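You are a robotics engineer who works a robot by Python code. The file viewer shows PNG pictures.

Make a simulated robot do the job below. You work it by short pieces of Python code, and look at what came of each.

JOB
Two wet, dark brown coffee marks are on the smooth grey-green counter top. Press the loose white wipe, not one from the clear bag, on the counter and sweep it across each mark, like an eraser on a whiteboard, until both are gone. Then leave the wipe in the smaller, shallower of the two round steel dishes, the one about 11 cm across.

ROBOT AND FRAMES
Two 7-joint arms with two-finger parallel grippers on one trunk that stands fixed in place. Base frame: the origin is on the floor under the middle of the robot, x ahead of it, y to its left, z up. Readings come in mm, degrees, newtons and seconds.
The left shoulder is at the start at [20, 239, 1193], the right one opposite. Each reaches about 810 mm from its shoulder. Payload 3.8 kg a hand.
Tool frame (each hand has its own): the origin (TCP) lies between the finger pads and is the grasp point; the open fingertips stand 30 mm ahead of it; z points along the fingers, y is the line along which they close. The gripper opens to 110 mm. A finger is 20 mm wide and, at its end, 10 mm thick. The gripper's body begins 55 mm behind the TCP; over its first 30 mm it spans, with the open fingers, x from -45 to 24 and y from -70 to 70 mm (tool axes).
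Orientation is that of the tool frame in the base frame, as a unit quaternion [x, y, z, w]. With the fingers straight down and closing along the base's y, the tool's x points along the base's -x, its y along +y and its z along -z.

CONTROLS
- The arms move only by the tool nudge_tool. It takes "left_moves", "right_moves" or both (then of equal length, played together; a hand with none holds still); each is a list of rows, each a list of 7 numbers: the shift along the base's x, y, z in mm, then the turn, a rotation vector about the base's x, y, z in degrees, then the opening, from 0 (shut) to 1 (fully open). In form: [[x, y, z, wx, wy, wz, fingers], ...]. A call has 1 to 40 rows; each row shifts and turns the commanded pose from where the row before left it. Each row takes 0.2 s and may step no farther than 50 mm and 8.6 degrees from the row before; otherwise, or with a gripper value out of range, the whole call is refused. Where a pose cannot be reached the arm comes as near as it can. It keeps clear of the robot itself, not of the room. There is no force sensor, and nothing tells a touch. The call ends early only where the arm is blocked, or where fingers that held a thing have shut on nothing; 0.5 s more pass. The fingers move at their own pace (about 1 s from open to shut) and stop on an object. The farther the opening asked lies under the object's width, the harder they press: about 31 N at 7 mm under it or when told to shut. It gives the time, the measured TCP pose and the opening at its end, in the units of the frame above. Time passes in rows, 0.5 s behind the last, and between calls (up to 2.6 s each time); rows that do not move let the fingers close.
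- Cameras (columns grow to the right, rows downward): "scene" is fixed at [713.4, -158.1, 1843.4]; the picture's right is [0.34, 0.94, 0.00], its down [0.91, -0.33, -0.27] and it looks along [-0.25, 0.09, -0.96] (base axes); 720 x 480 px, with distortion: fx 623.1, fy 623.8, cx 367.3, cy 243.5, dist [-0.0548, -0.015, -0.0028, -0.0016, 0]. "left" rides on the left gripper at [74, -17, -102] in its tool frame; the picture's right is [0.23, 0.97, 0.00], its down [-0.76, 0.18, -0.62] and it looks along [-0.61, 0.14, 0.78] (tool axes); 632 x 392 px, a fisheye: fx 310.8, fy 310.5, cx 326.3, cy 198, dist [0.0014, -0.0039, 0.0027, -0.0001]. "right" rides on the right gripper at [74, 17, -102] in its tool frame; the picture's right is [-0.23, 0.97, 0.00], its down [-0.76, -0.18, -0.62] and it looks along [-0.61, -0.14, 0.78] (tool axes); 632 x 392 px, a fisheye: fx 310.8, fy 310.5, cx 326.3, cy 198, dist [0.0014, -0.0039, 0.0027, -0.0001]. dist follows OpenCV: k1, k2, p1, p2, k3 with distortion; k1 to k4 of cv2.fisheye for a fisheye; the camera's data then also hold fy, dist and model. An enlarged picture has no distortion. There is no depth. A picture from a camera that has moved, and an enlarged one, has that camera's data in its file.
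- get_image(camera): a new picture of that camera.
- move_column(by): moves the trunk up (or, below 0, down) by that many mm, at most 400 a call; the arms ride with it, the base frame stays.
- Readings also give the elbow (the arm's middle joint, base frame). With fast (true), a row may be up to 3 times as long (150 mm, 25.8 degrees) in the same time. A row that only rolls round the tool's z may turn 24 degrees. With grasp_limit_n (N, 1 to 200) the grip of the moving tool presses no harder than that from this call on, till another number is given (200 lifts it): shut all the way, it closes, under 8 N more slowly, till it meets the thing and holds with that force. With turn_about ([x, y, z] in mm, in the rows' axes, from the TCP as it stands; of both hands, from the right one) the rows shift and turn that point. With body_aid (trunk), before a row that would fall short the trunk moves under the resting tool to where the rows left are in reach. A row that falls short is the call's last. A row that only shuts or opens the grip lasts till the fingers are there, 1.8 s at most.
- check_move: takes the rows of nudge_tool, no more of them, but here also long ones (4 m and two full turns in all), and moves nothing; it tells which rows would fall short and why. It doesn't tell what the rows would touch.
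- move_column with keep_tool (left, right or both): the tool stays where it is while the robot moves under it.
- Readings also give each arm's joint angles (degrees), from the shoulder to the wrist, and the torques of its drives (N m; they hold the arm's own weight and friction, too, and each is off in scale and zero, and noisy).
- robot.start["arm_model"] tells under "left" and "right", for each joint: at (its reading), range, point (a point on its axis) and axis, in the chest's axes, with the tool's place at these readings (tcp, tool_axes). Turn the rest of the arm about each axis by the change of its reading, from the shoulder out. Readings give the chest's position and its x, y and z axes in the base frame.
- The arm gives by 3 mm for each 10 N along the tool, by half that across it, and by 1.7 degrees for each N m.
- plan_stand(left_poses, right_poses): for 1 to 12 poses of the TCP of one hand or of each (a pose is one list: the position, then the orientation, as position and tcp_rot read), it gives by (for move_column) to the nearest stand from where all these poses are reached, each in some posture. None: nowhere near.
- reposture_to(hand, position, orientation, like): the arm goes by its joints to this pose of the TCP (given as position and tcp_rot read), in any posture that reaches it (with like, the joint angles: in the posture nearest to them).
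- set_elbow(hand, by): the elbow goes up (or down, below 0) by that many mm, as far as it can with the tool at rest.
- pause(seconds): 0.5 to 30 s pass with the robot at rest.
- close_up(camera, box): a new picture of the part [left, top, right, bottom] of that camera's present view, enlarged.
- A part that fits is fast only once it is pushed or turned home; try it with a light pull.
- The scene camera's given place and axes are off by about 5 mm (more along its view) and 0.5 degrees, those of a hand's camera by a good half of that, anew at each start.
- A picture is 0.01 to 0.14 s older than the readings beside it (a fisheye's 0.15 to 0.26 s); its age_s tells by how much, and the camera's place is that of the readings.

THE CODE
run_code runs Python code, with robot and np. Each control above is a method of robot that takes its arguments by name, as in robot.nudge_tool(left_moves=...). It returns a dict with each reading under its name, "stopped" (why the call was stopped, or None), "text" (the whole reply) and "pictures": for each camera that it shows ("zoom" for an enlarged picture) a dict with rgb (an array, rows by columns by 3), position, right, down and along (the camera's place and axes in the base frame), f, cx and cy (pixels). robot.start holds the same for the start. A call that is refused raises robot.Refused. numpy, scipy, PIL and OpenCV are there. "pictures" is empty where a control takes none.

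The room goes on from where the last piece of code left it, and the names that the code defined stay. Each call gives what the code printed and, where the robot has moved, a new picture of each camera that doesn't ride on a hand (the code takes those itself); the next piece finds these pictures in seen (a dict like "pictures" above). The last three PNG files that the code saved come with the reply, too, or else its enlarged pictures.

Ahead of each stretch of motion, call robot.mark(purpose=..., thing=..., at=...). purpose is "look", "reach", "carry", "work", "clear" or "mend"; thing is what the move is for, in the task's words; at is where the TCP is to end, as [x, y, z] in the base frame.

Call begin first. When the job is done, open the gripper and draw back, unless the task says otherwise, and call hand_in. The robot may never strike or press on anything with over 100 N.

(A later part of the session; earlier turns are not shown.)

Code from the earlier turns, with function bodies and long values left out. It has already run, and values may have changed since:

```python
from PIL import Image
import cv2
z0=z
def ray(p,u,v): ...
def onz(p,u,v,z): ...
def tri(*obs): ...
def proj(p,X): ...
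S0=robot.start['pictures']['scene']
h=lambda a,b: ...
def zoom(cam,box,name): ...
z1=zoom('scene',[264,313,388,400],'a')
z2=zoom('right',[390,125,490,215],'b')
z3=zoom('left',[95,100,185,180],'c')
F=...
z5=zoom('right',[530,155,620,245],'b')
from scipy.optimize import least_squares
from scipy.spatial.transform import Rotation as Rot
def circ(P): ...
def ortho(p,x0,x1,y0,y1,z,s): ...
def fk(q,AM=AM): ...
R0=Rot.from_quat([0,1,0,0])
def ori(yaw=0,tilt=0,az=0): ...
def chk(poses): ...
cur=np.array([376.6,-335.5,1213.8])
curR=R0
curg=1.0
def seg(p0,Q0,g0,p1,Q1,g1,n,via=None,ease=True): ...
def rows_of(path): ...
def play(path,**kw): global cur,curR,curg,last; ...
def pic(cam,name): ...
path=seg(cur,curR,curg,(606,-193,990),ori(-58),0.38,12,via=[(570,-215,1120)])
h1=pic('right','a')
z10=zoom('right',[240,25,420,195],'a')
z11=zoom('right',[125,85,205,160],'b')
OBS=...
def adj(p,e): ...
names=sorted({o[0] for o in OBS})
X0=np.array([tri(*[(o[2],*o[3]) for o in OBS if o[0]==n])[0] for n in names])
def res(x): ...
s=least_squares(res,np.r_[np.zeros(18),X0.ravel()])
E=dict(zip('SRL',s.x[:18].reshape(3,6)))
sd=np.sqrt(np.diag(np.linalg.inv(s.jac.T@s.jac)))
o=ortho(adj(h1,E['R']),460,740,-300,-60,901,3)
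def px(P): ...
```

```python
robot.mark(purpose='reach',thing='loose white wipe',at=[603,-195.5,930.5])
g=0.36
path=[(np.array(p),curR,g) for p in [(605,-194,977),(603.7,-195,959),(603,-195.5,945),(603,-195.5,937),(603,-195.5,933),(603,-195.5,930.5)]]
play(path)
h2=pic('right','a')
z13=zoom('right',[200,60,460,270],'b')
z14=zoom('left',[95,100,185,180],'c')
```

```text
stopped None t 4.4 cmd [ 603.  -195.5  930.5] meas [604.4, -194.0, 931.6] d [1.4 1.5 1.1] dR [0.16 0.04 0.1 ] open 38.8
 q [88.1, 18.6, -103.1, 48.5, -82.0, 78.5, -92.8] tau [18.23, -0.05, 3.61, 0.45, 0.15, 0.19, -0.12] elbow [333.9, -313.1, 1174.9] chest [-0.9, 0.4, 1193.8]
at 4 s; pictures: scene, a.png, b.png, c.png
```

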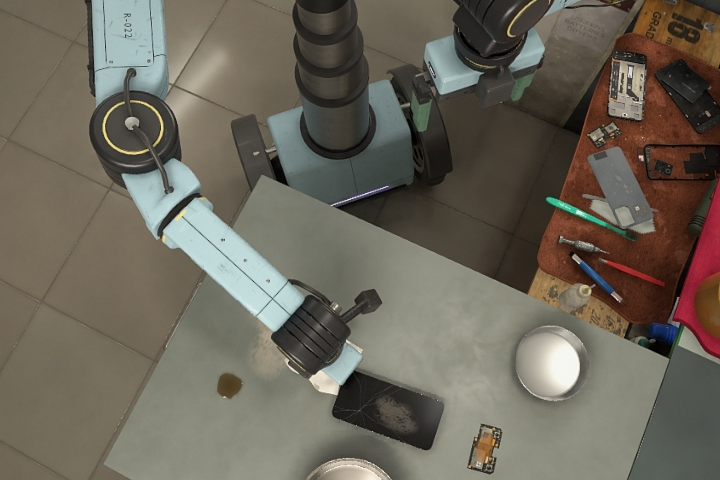

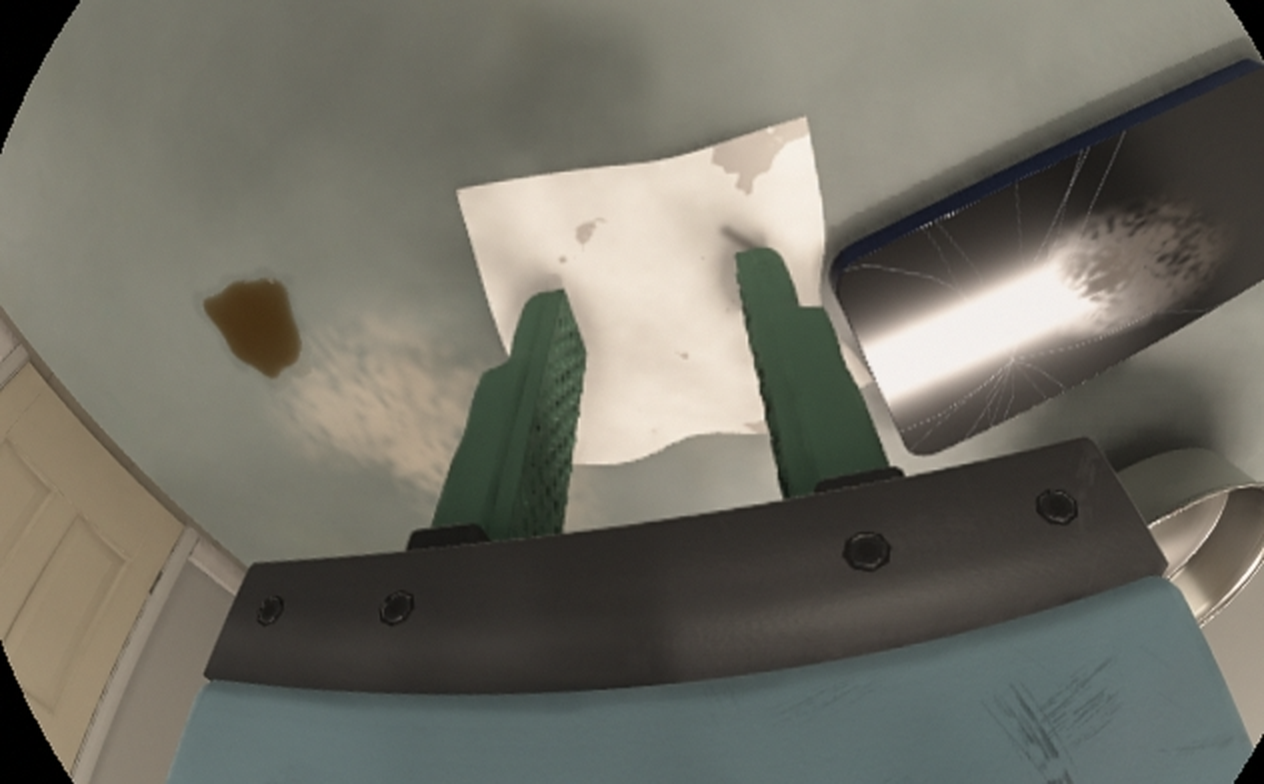

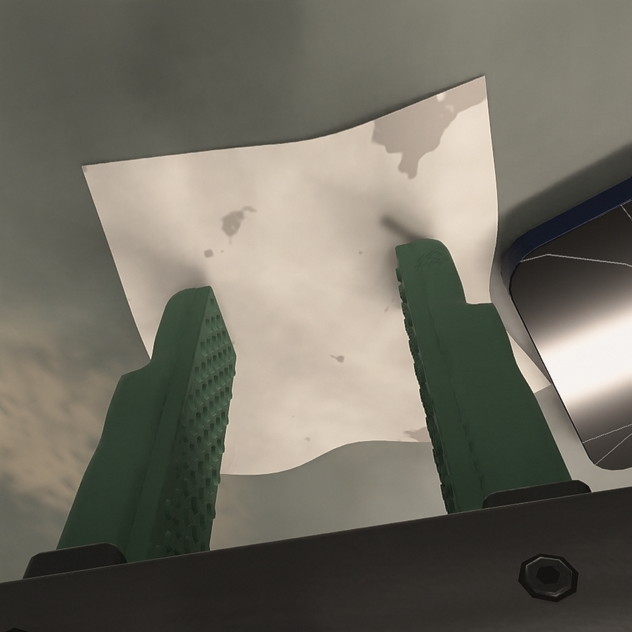

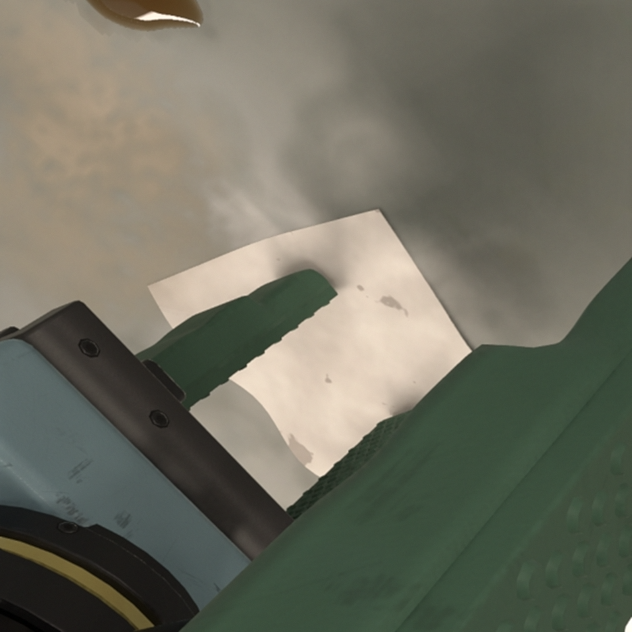

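```python
A,B=adj(z13,E['R']),adj(z14,E['L'])
print('tip',tri((A,209,286),(B,337,293)),'a',tri((A,208,253),(B,360,288)),'d',tri((A,340,358),(B,328,379)),'T',tri((A,82,166),(B,378,209)))
print('T same cam',tri((A,82,166),(adj(z10,E['R']),54,192)))
print('m1',tri((adj(h2,E['R']),*h(258,322)),(adj(p0_right,E['R']),*h(822,222)),(adj(z0,E['S']),234,105)))
```

```text
tip (array([ 580.3, -196.8,  905.5]), [0.5, 0.5]) a (array([ 578.2, -190.7,  903.2]), [0.3, 0.3]) d (array([ 614.2, -206.8,  903.4]), [0.2, 0.2]) T (array([ 550.5, -181.1,  902.4]), [0.4, 0.4])
T same cam (array([ 551.6, -178.1,  910.1]), [0.4, 0.4])
m1 (array([ 494.8, -236.3,  899.2]), [0.6, 0.3, 0.6])
at 4 s; pictures: none, as the robot has not moved
```

```python
robot.mark(purpose='reach',thing='loose white wipe',at=[603,-195.5,927.5])
play([(np.array([603,-195.5,927.5]),curR,curg)])
z15=zoom('right',[200,60,460,270],'b')
z16=zoom('left',[95,100,185,180],'c')
```

```text
stopped None t 4.7 cmd [ 603.  -195.5  927.5] meas [604.3, -194.0, 931.6] d [1.3 1.5 4.1] dR [ 0.1  -0.06  0.1 ] open 38.8
 q [88.1, 18.5, -103.1, 48.4, -82.0, 78.5, -92.8] tau [15.15, -0.43, 2.83, 0.46, 0.13, -0.01, -0.13] elbow [333.9, -313.1, 1174.9] chest [-0.9, 0.3, 1193.8]
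at 5 s; pictures: scene, b.png, c.png
```

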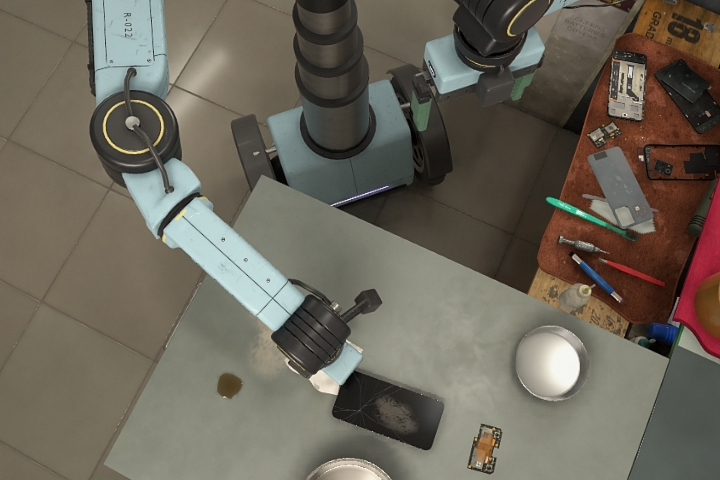

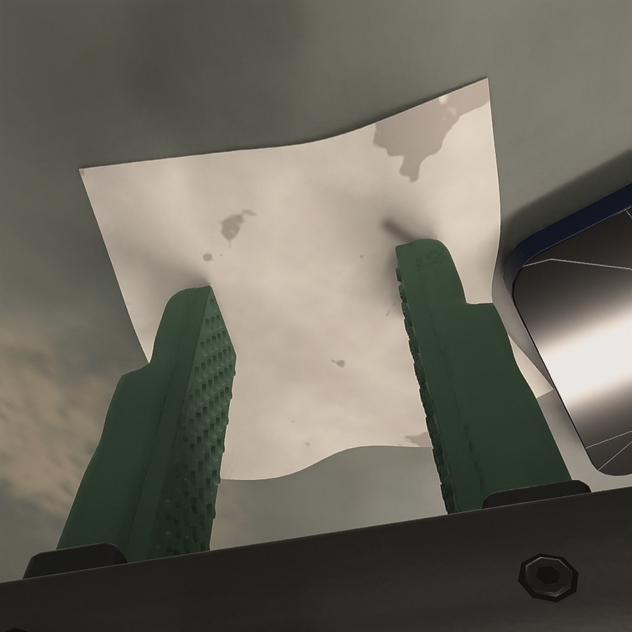

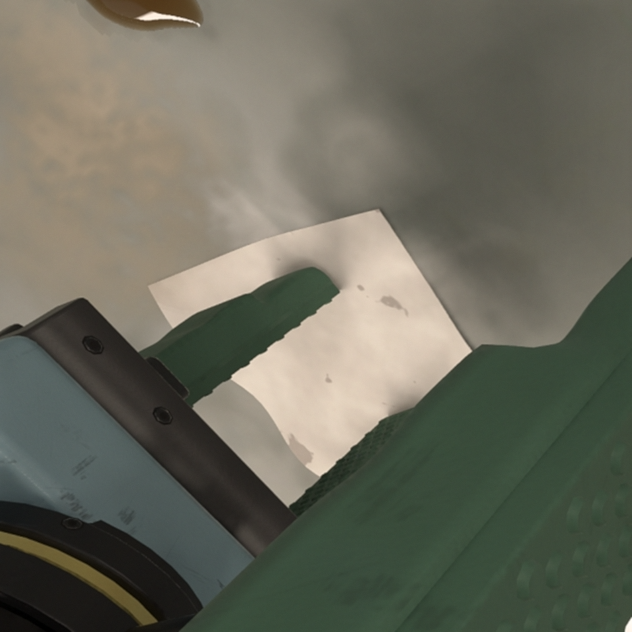

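```python
robot.mark(purpose='reach',thing='loose white wipe',at=[603,-195.5,931.6])
play([(cur.copy(),curR,0.0)])
h3=pic('right','a')
z15=zoom('right',[200,60,460,270],'b')
z16=zoom('left',[95,100,185,180],'c')
```

```text
stopped None t 5.9 cmd [ 603.  -195.5  927.5] meas [604.2, -194.7, 932.0] d [1.2 0.8 4.5] dR [ 0.09 -0.31  0.1 ] open 6.4
 q [88.2, 18.6, -103.1, 48.8, -82.2, 78.3, -92.5] tau [15.07, 0.9, 2.35, 0.85, 0.1, 0.23, -0.07] elbow [334.3, -314.2, 1176.6] chest [-0.8, 0.3, 1193.7]
at 6 s; pictures: scene, a.png, b.png, c.png
```

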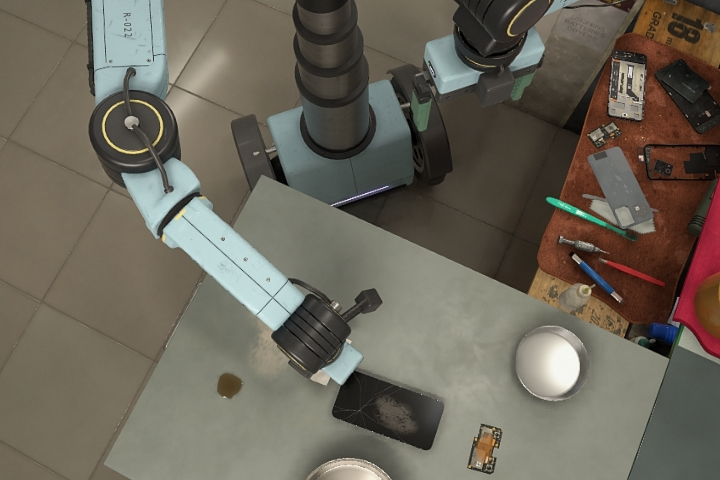

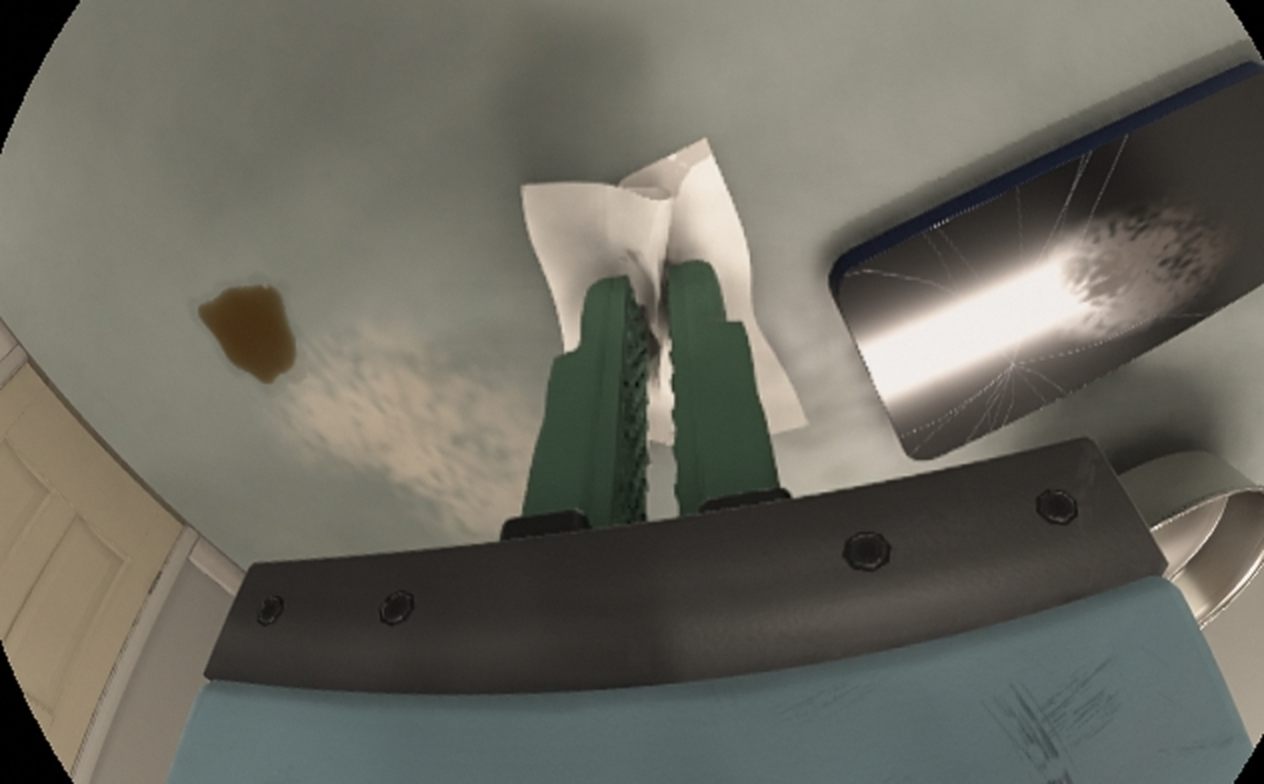

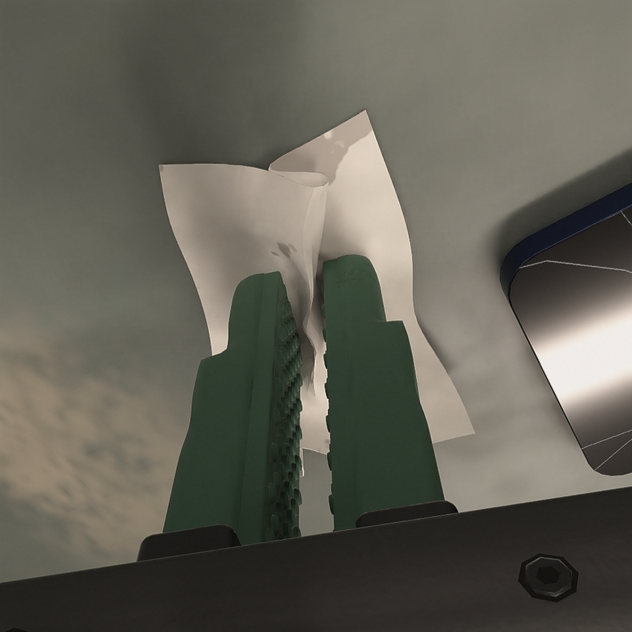

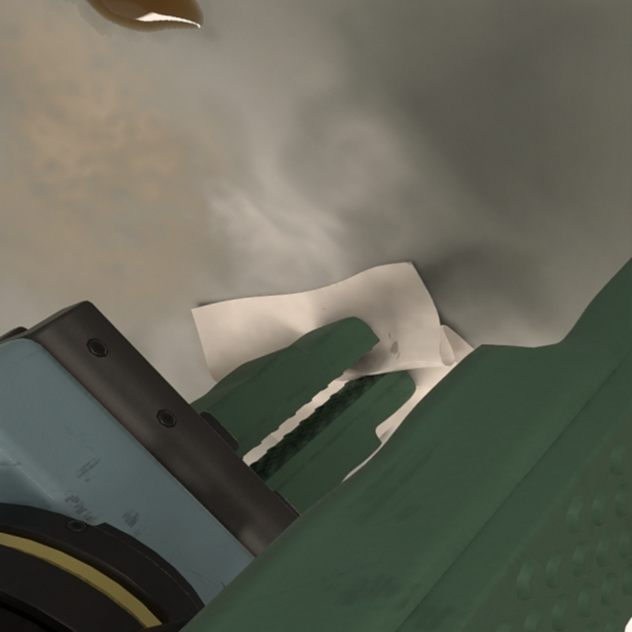

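```python
M1=np.array([494.6,-236,927.]);M2=np.array([600.3,-344.5,927.])
u=np.array([-0.94,-0.342,0]);n1=np.array([-0.342,0.94,0])
end=M1+55*u+6*n1
robot.mark(purpose='work',thing='first coffee mark',at=[float(end[0]),float(end[1]),932])
play(seg(cur,curR,0,end,curR,0,10,via=[M1-40*u+6*n1]))
h4=pic('right','a')
z15=zoom('right',[230,40,490,250],'b')
z16=zoom('left',[60,20,180,130],'c')
```

```text
stopped None t 8.3 cmd [ 440.8 -249.2  927. ] meas [442.5, -247.9, 931.2] d [1.7 1.3 4.2] dR [ 0.12 -0.72  0.1 ] open 6.4
 q [95.6, 49.3, -110.5, 104.6, -90.9, 72.8, -67.2] tau [9.59, -0.52, 2.24, 1.33, 0.44, 0.47, -0.11] elbow [251.3, -464.1, 1204.6] chest [-1.0, -0.5, 1194.1]
at 8 s; pictures: scene, a.png, b.png, c.png
```

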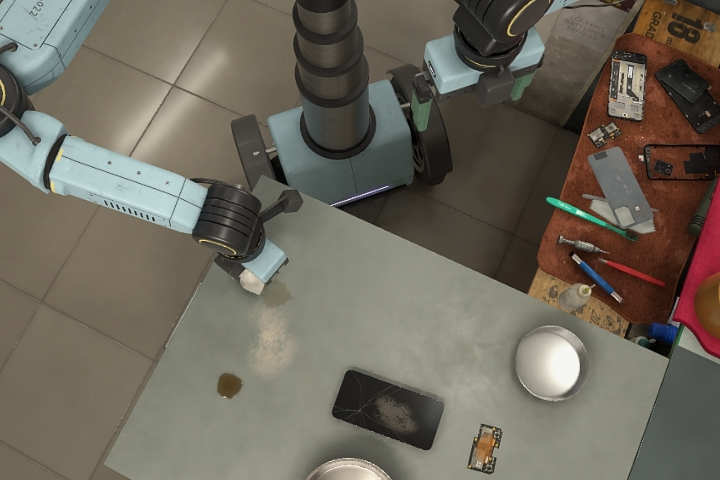

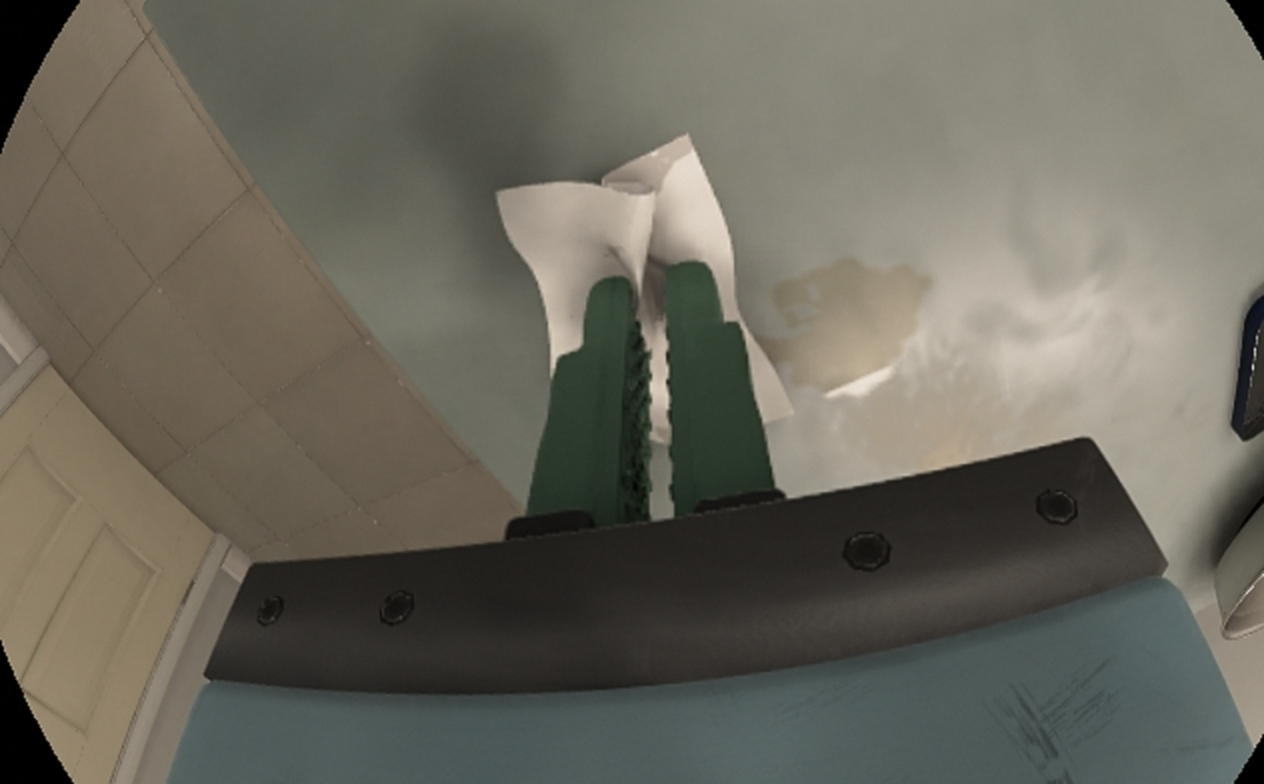

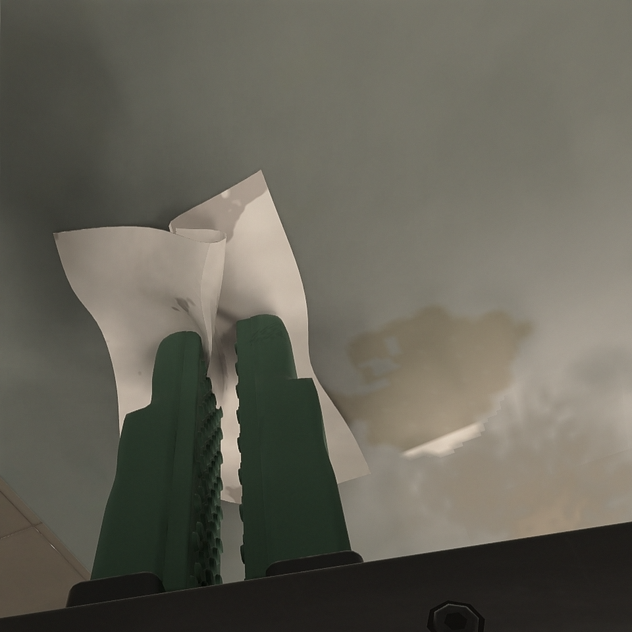

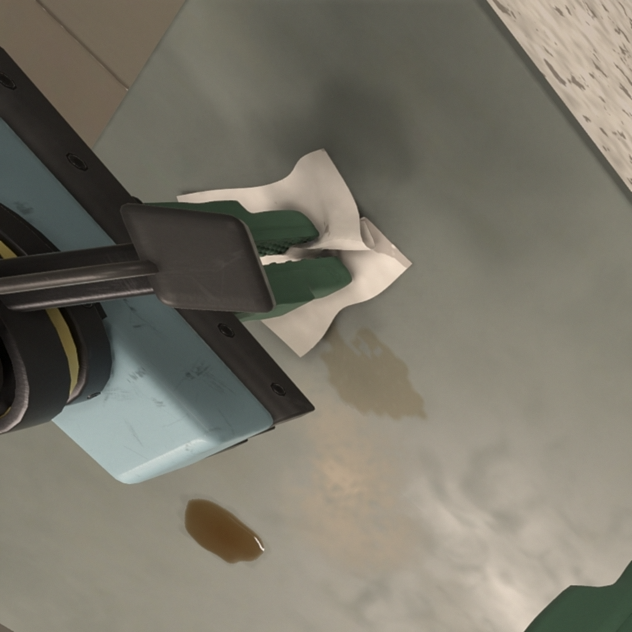

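```python
end=M1-58*u-5*n1
robot.mark(purpose='work',thing='first coffee mark',at=[float(end[0]),float(end[1]),932])
play(seg(cur,curR,0,end,curR,0,8,via=[M1+20*u-5*n1]))
h5=pic('right','a')
z15=zoom('right',[110,80,310,260],'b')
z16=zoom('left',[60,20,180,130],'c')
```

```text
stopped None t 10.3 cmd [ 550.8 -220.9  927. ] meas [550.0, -220.2, 931.3] d [-0.8  0.7  4.3] dR [ 0.1  -0.06  0.1 ] open 6.5
 q [91.1, 31.5, -105.9, 72.1, -84.3, 75.6, -82.3] tau [13.07, 0.13, 3.19, 1.07, -0.02, -0.14, -0.05] elbow [308.5, -384.1, 1190.0] chest [-1.1, -0.5, 1194.1]
at 10 s; pictures: scene, a.png, b.png, c.png
```

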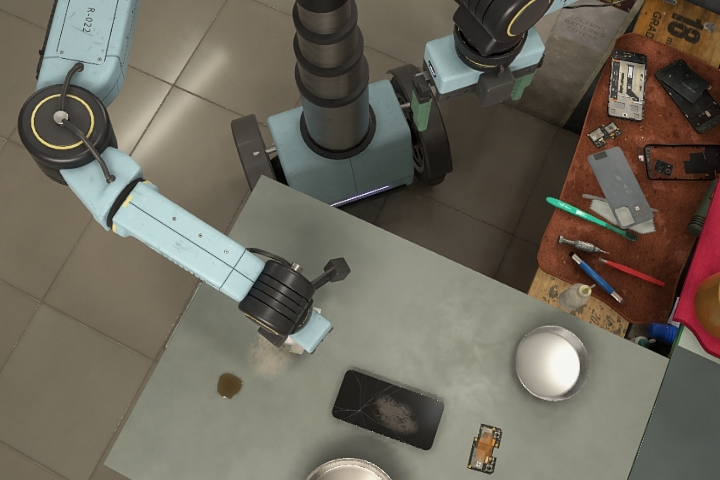

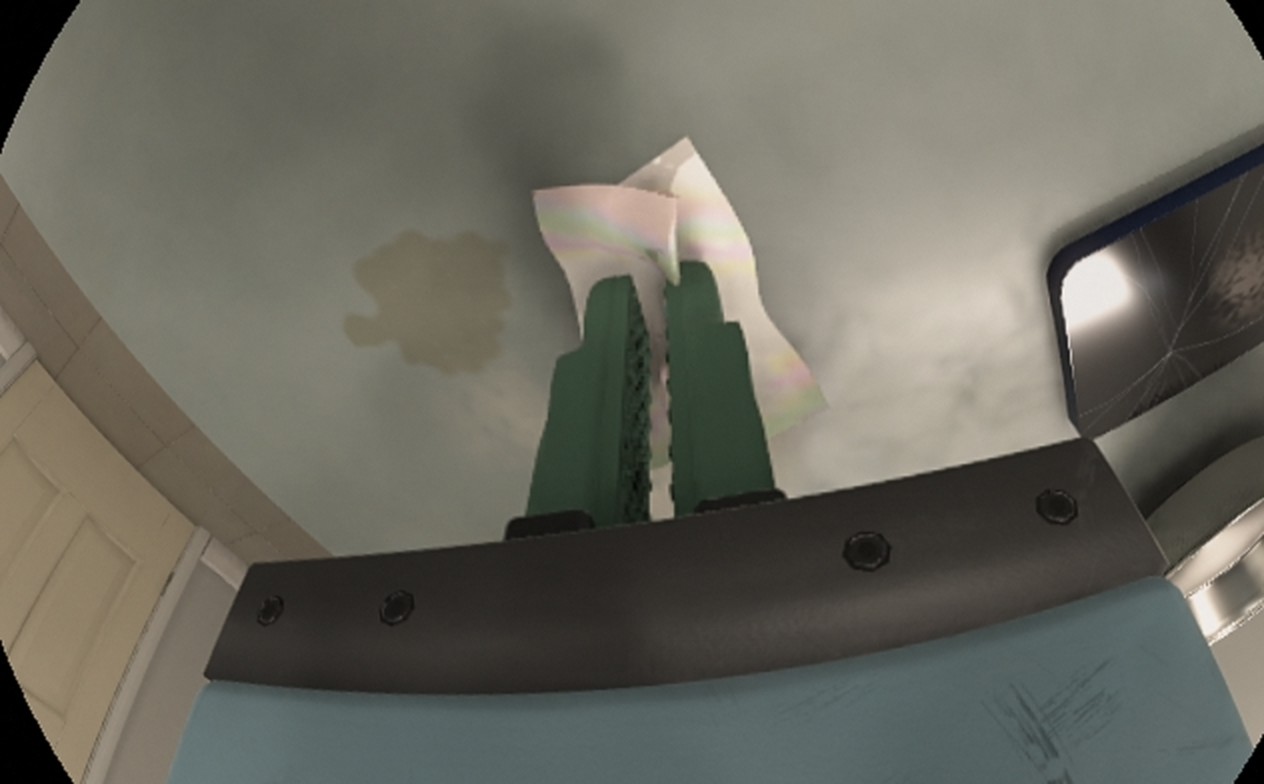

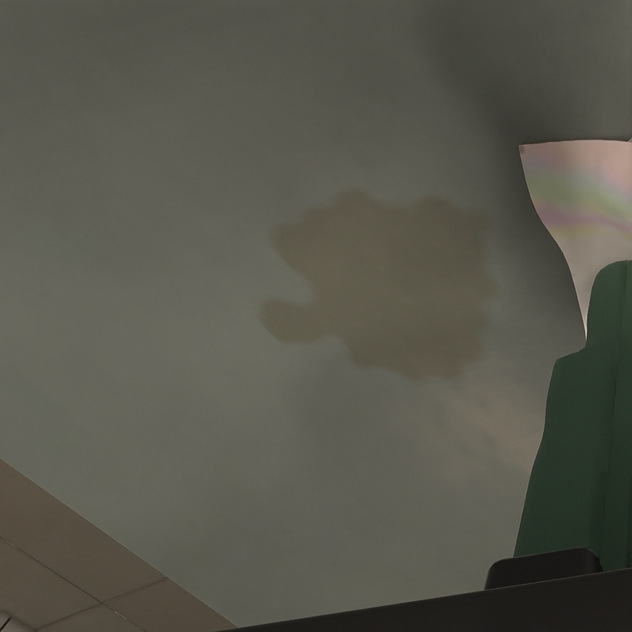

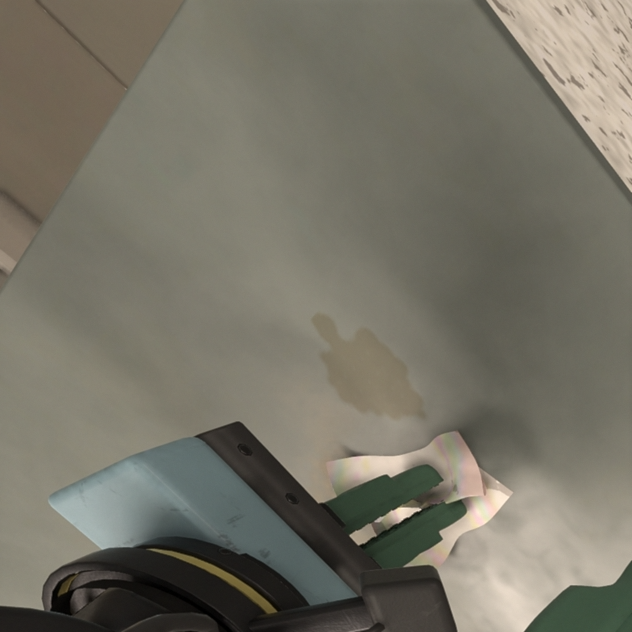

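```python
def filmmap(p,c,cen,w=70,s=4):
    o=ortho(adj(p,E[c]),cen[0]-w,cen[0]+w,cen[1]-w,cen[1]+w,899.5,s)
    f=cv2.GaussianBlur(o.astype('f4'),(0,0),2)+1
    k=np.log(f[...,0]/f[...,2]);k0=np.median(k)
    g=np.clip((k-k0)*700+70,0,255).astype('u1');g=np.dstack([g]*3)
    out=np.hstack([o,g]).copy()
    for i in range(-w+10,w,20):
        for j in range(-w+10,w,20):
            cv2.circle(out,(2*w*s+(w+j)*s,(w+i)*s),3 if i==j==0 else 1,(255,0,0),-1)
    print('centre chroma',(k[(w-6)*s:(w+6)*s,(w-6)*s:(w+6)*s].mean()-k0).round(3))
    return out
o1=filmmap(z16,'L',M1);filmmap(z15,'R',M1)
dz=np.array([0,0,-2.5])
a=M1+48*u+0*n1+dz;b=M1-58*u-3*n1+dz
robot.mark(purpose='work',thing='first coffee mark',at=[float(b[0]),float(b[1]),931])
play(seg(cur,curR,0,a,curR,0,8,via=[M1-40*u+3*n1+1.5*dz,M1+5*n1+dz])+seg(a,curR,0,b,curR,0,8,via=[M1+20*u-5*n1+dz]))
h5=pic('right','a')
z15=zoom('right',[110,80,310,260],'b')
z16=robot.close_up(camera='left',box=[60,20,180,130])['pictures']['zoom']
o2=filmmap(z16,'L',M1);filmmap(z15,'R',M1)
Image.fromarray(np.vstack([o1,o2])).save('o.png')
```

```text
centre chroma 0.117
centre chroma 0.122
stopped None t 14.0 cmd [ 550.1 -219.   924.5] meas [549.6, -218.7, 932.1] d [-0.5  0.3  7.6] dR [ 0.04 -0.16  0.1 ] open 6.5
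 q [92.0, 31.2, -107.3, 72.3, -83.3, 74.9, -82.1] tau [10.68, -0.69, 2.23, 0.51, 0.01, -0.31, -0.11] elbow [310.2, -380.9, 1192.8] chest [-1.3, -0.1, 1192.1]
centre chroma 0.097
centre chroma 0.1
at 14 s; pictures: scene, a.png, b.png, o.png
```

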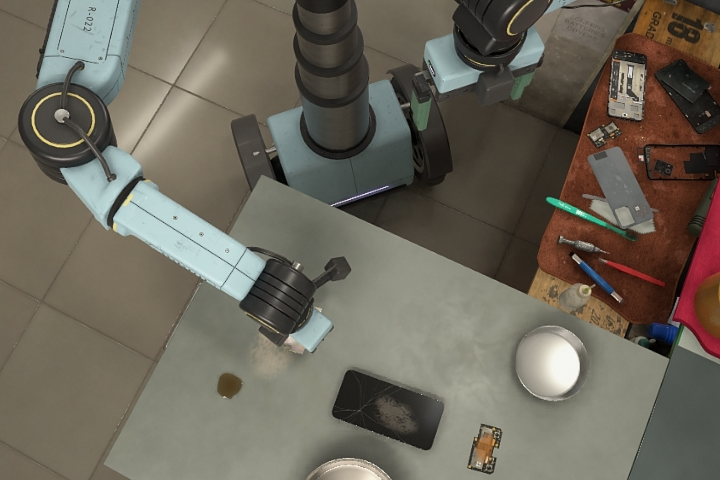

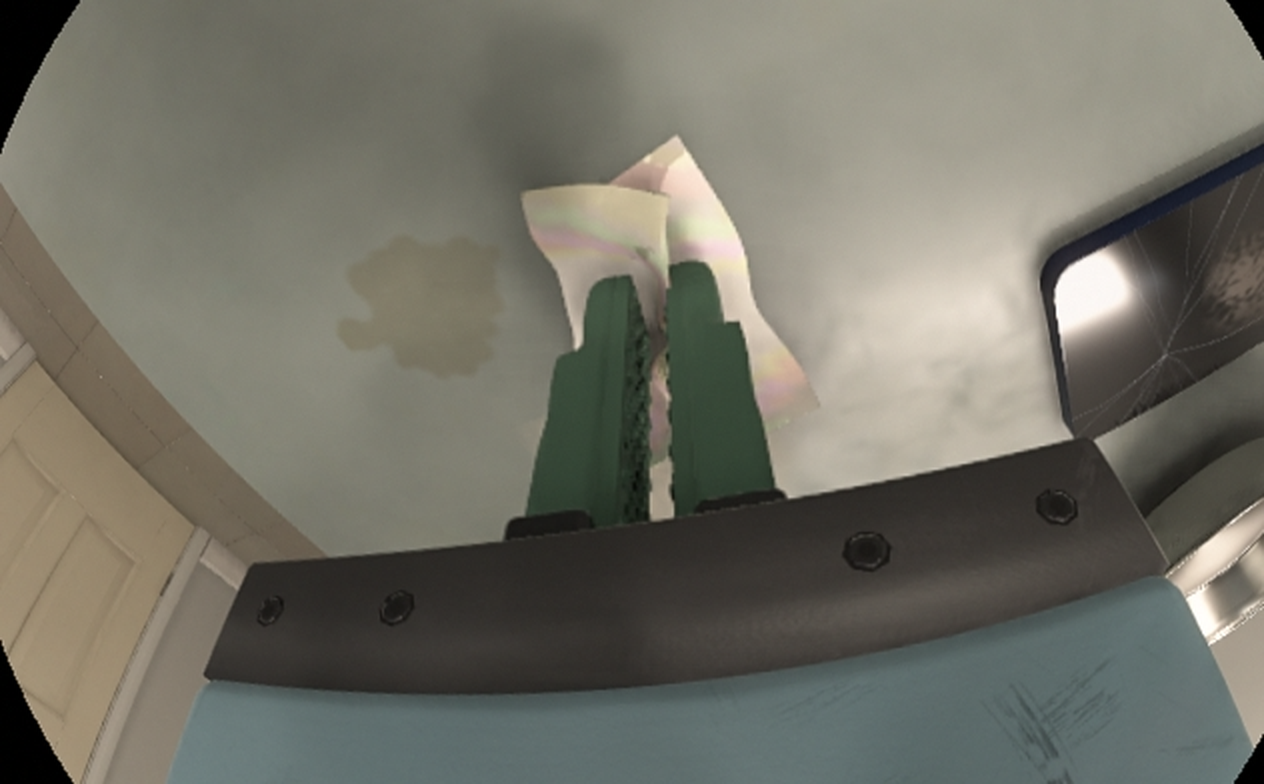

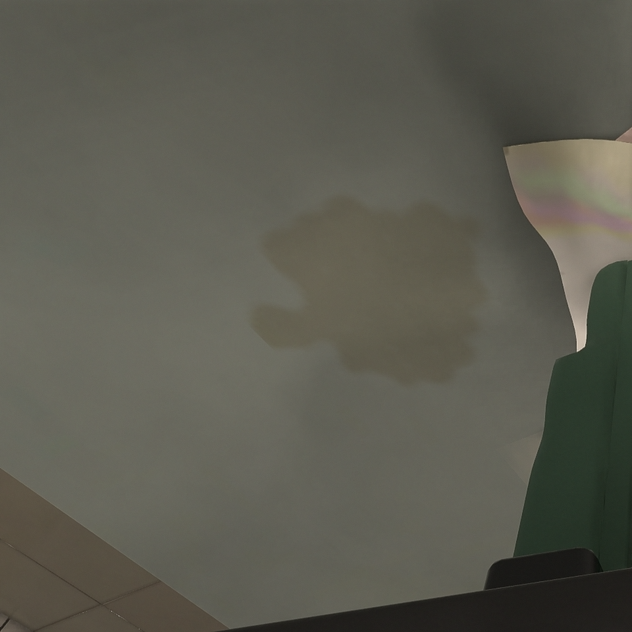

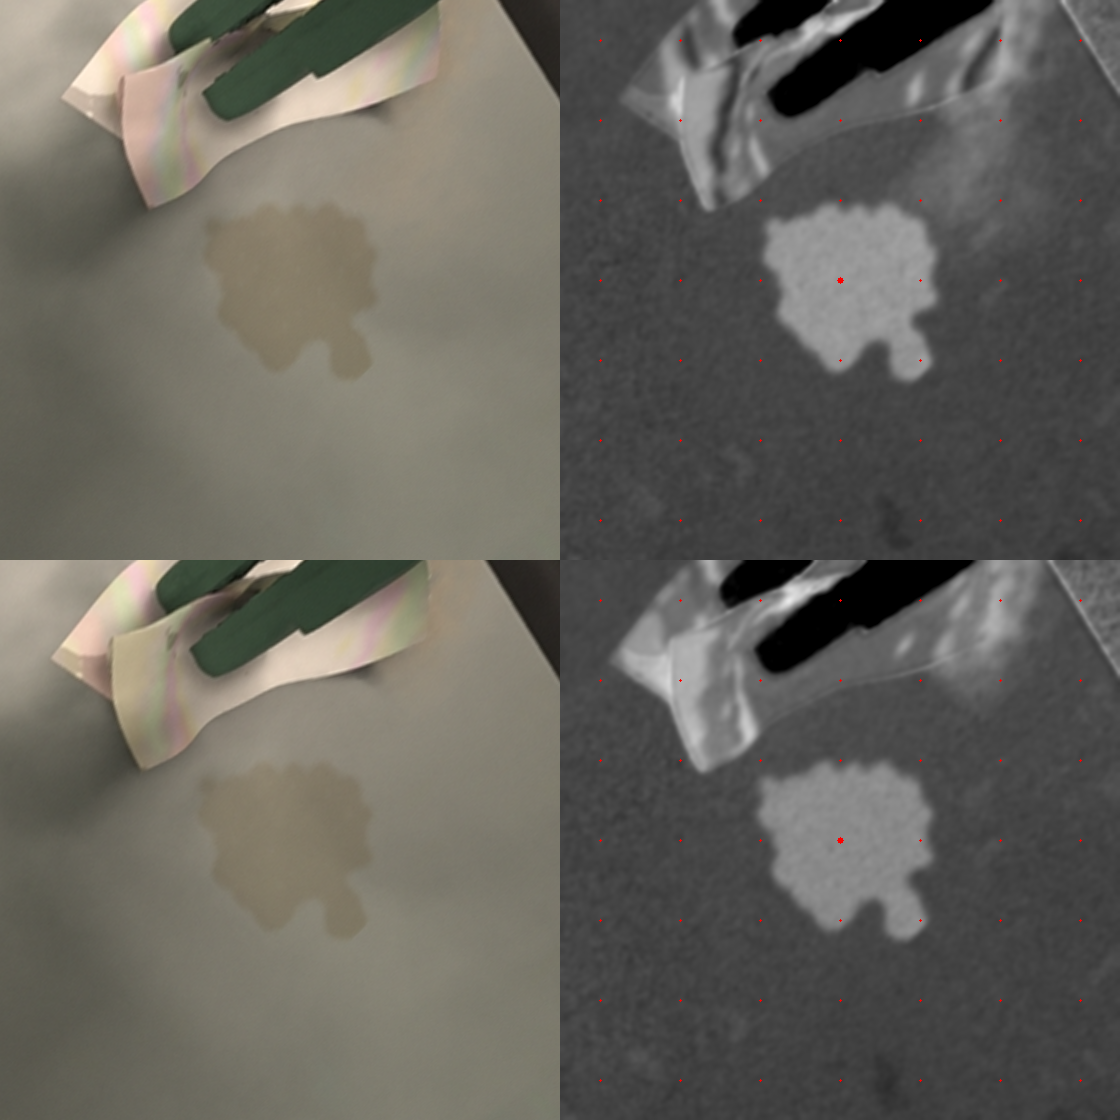

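```python
def look(cam,box): 
    r=robot.close_up(camera=cam,box=box);return r['pictures']['zoom']
filmmap(look('left',[60,20,180,130]),'L',M1);filmmap(look('right',[110,80,310,260]),'R',M1)
r=robot.pause(seconds=2);print(r['time'],r['right_position'],r['chest position'],r['right_joint torques'])
o1=filmmap(look('left',[60,20,180,130]),'L',M1);o2=filmmap(look('right',[110,80,310,260]),'R',M1)
Image.fromarray(np.vstack([o1,o2])).save('o.png')
```

```text
centre chroma 0.097
centre chroma 0.1
16.0 [549.8, -218.5, 932.0] [-1.2, -0.0, 1192.1] [10.98, -0.43, 2.09, 0.89, 0.07, -0.23, -0.09]
centre chroma 0.088
centre chroma 0.089
at 16 s; pictures: scene, o.png
```

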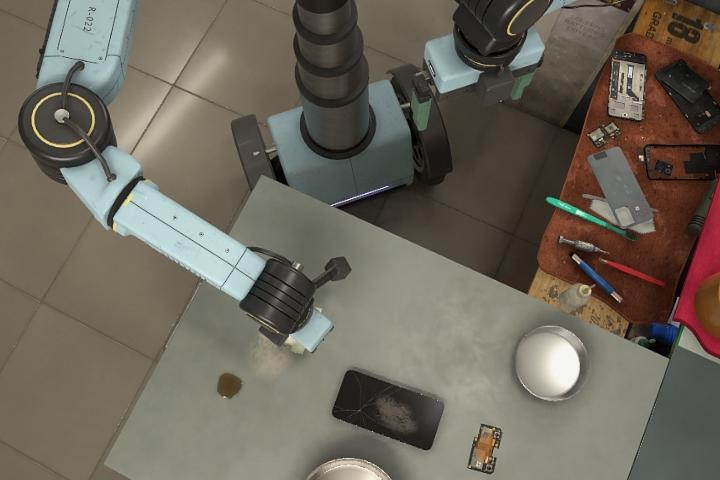

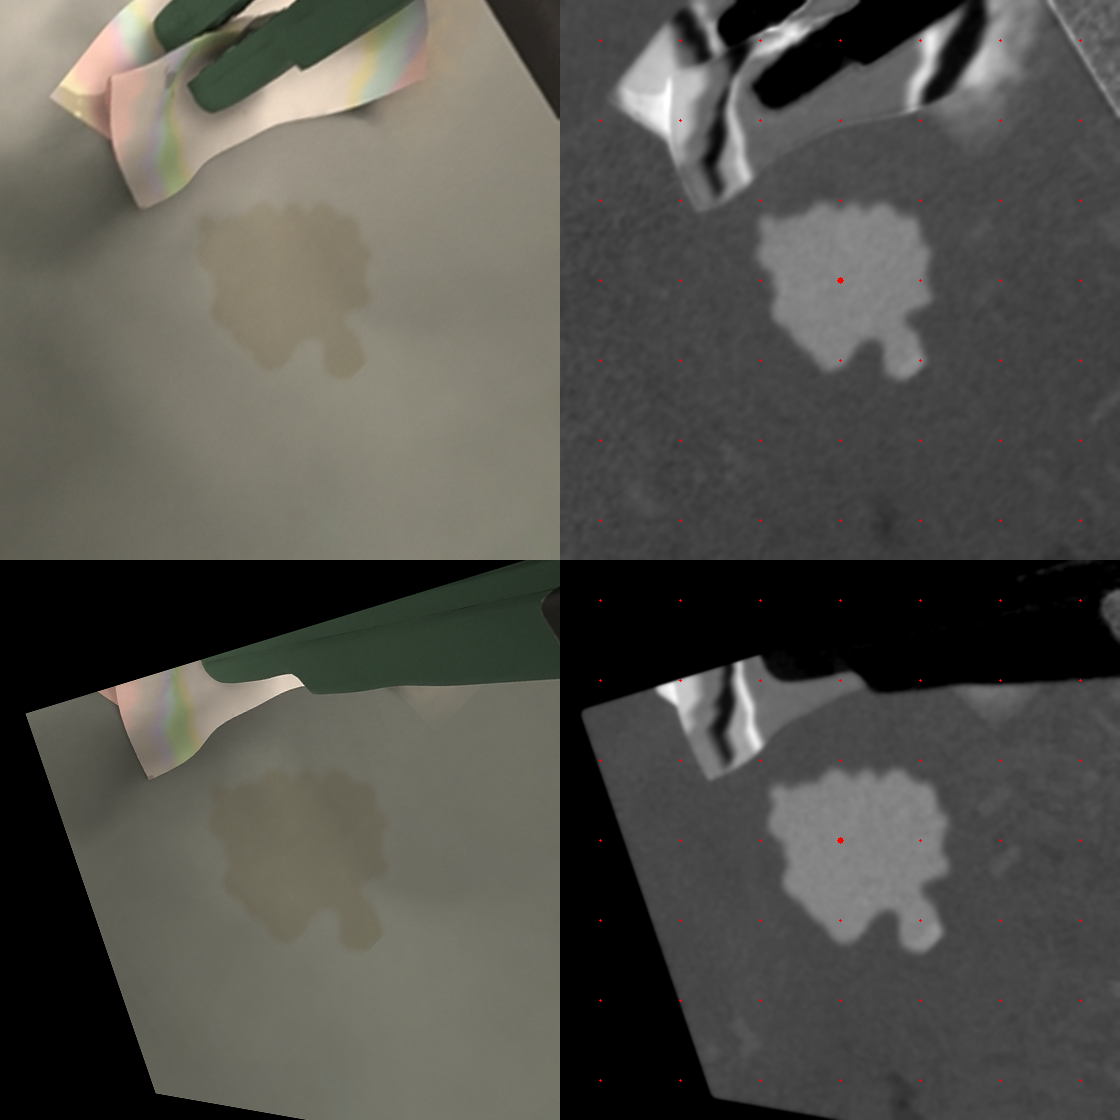

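```python
M2=np.array([600.3,-344.5,926.]);v=np.array([0.423,0.906,0]);n2=np.array([0.906,-0.423,0])
Q2=ori(-33)
a=M2+50*v+3*n2;b=M2-55*v+5*n2
hop=seg(cur,curR,0,a+[0,0,6],Q2,0,8,via=[cur+[0,0,45],a+[0,0,45]])
path=hop+[(a-2*v,Q2,0)]+seg(a-2*v,Q2,0,b,Q2,0,9,via=[M2+5*n2])
print(robot.check_move(right_moves=rows_of(path))['text'])
robot.mark(purpose='work',thing='second coffee mark',at=[float(b[0]),float(b[1]),931.5])
play(path)
h6=pic('right','a')
z15=zoom('right',[260,50,500,250],'b')
o1=filmmap(look('left',[30,80,130,180]),'L',M2);o2=filmmap(z15,'R',M2)
Image.fromarray(np.vstack([o1,o2])).save('o.png')
```

```text
every row is in reach
stopped None t 19.9 cmd [ 581.6 -396.4  926. ] meas [583.6, -395.4, 931.3] d [2.  1.  5.3] dR [ 0.15 -0.28  0.23] open 6.4
 q [88.2, 38.6, -103.2, 49.2, -81.6, 78.1, -137.2] tau [11.3, 0.37, 1.57, 0.19, -0.06, 0.23, -0.12] elbow [287.8, -415.5, 1174.2] chest [-0.9, 0.4, 1192.0]
centre chroma 0.31
centre chroma 0.261
at 20 s; pictures: scene, a.png, b.png, o.png
```

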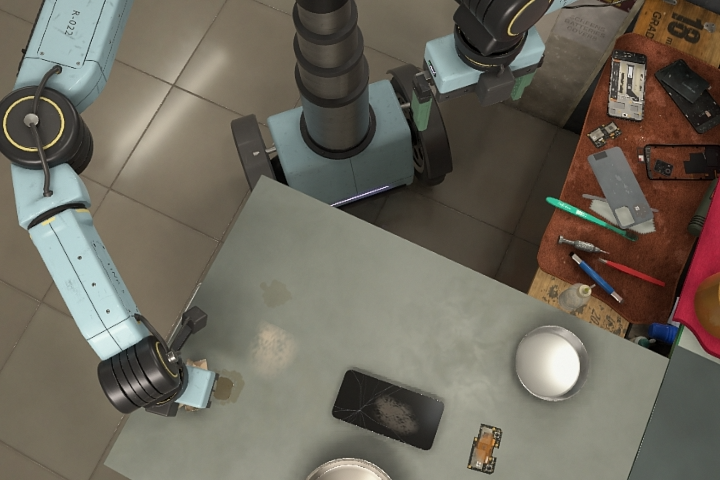

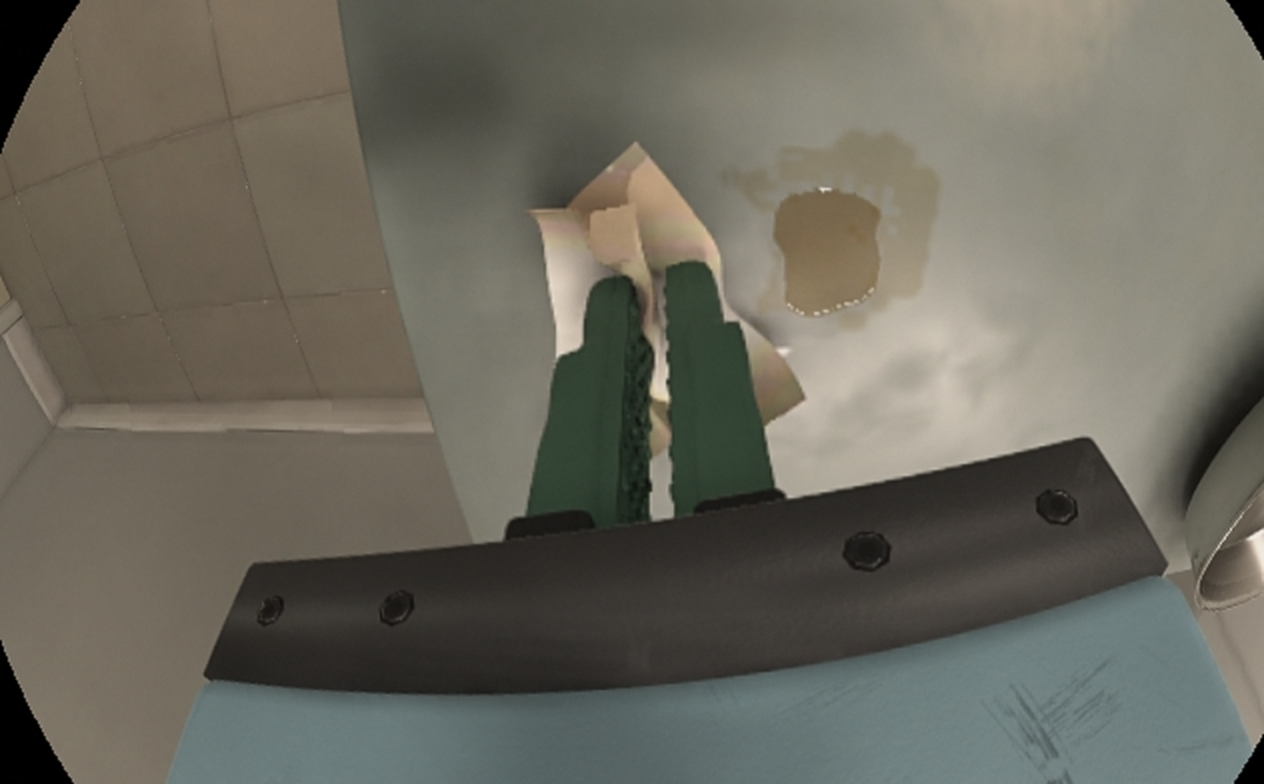

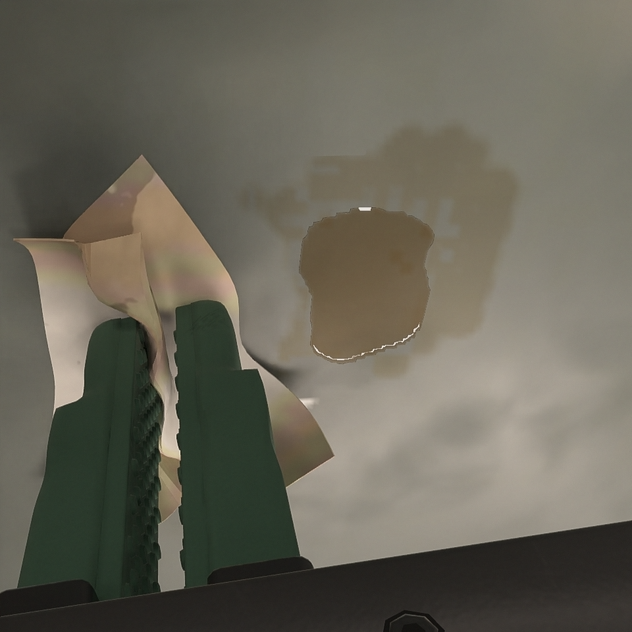

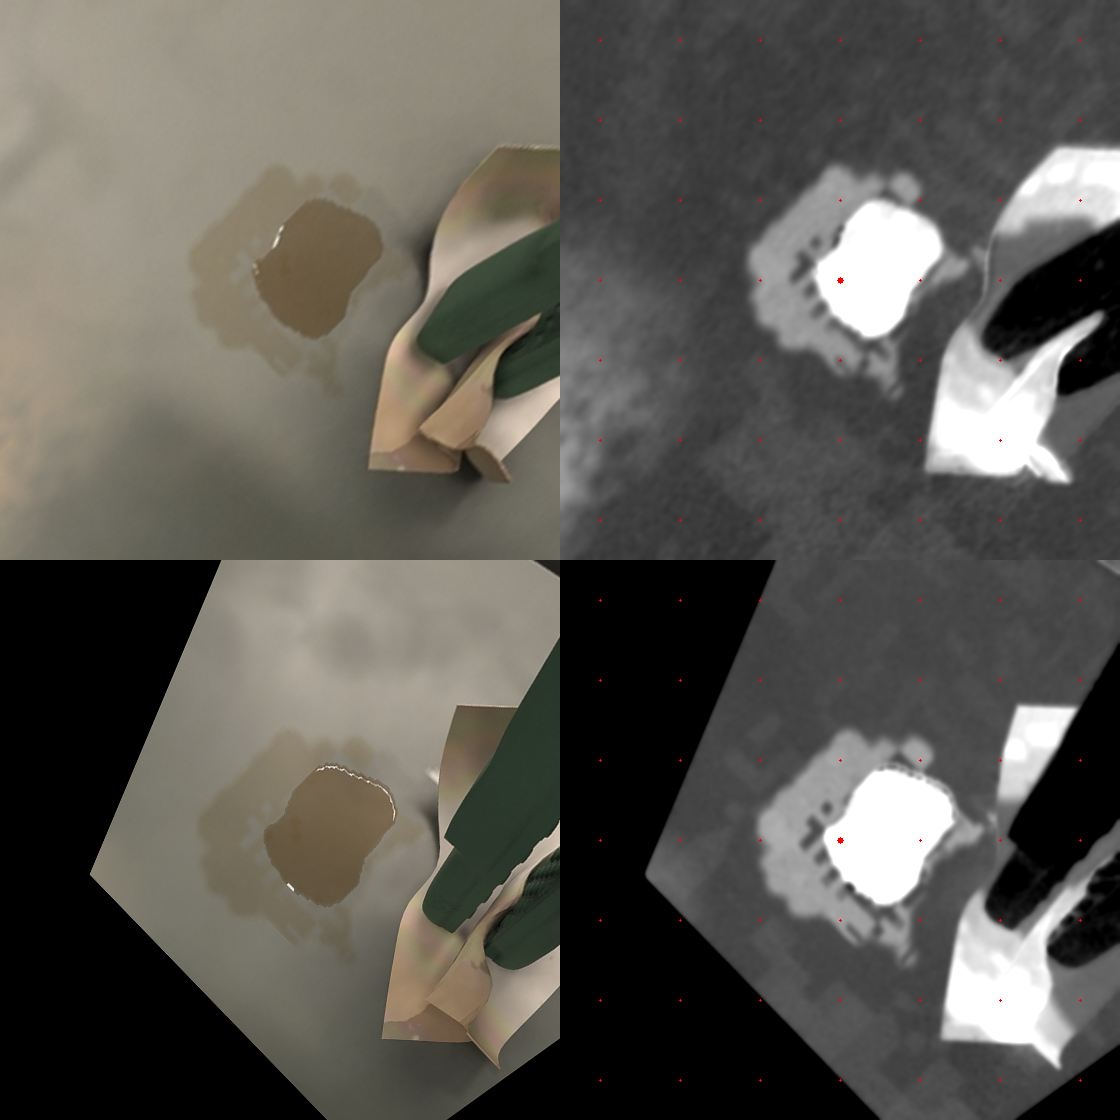

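```python
a=M2+55*v+3*n2
robot.mark(purpose='work',thing='second coffee mark',at=[float(a[0]),float(a[1]),931.5])
play(seg(cur,curR,0,a,Q2,0,13,via=[M2+7*n2-25*v]))
h6=pic('right','a')
z15=zoom('right',[100,70,340,260],'b')
o1=filmmap(look('scene',[170,330,290,440]),'S',M2);o2=filmmap(z15,'R',M2)
Image.fromarray(np.vstack([o1,o2])).save('o.png')
```

```text
stopped None t 22.9 cmd [ 626.3 -295.9  926. ] meas [626.8, -296.0, 931.7] d [ 0.5 -0.1  5.7] dR [-0.28 -0.15  0.01] open 6.5
 q [86.2, 19.7, -101.6, 30.6, -81.0, 80.4, -136.5] tau [13.6, -0.62, 1.62, 0.86, 0.41, -0.05, -0.12] elbow [332.0, -316.9, 1164.7] chest [-0.9, -0.0, 1192.0]
centre chroma -0.003
centre chroma 0.217
at 23 s; pictures: scene, a.png, b.png, o.png
```

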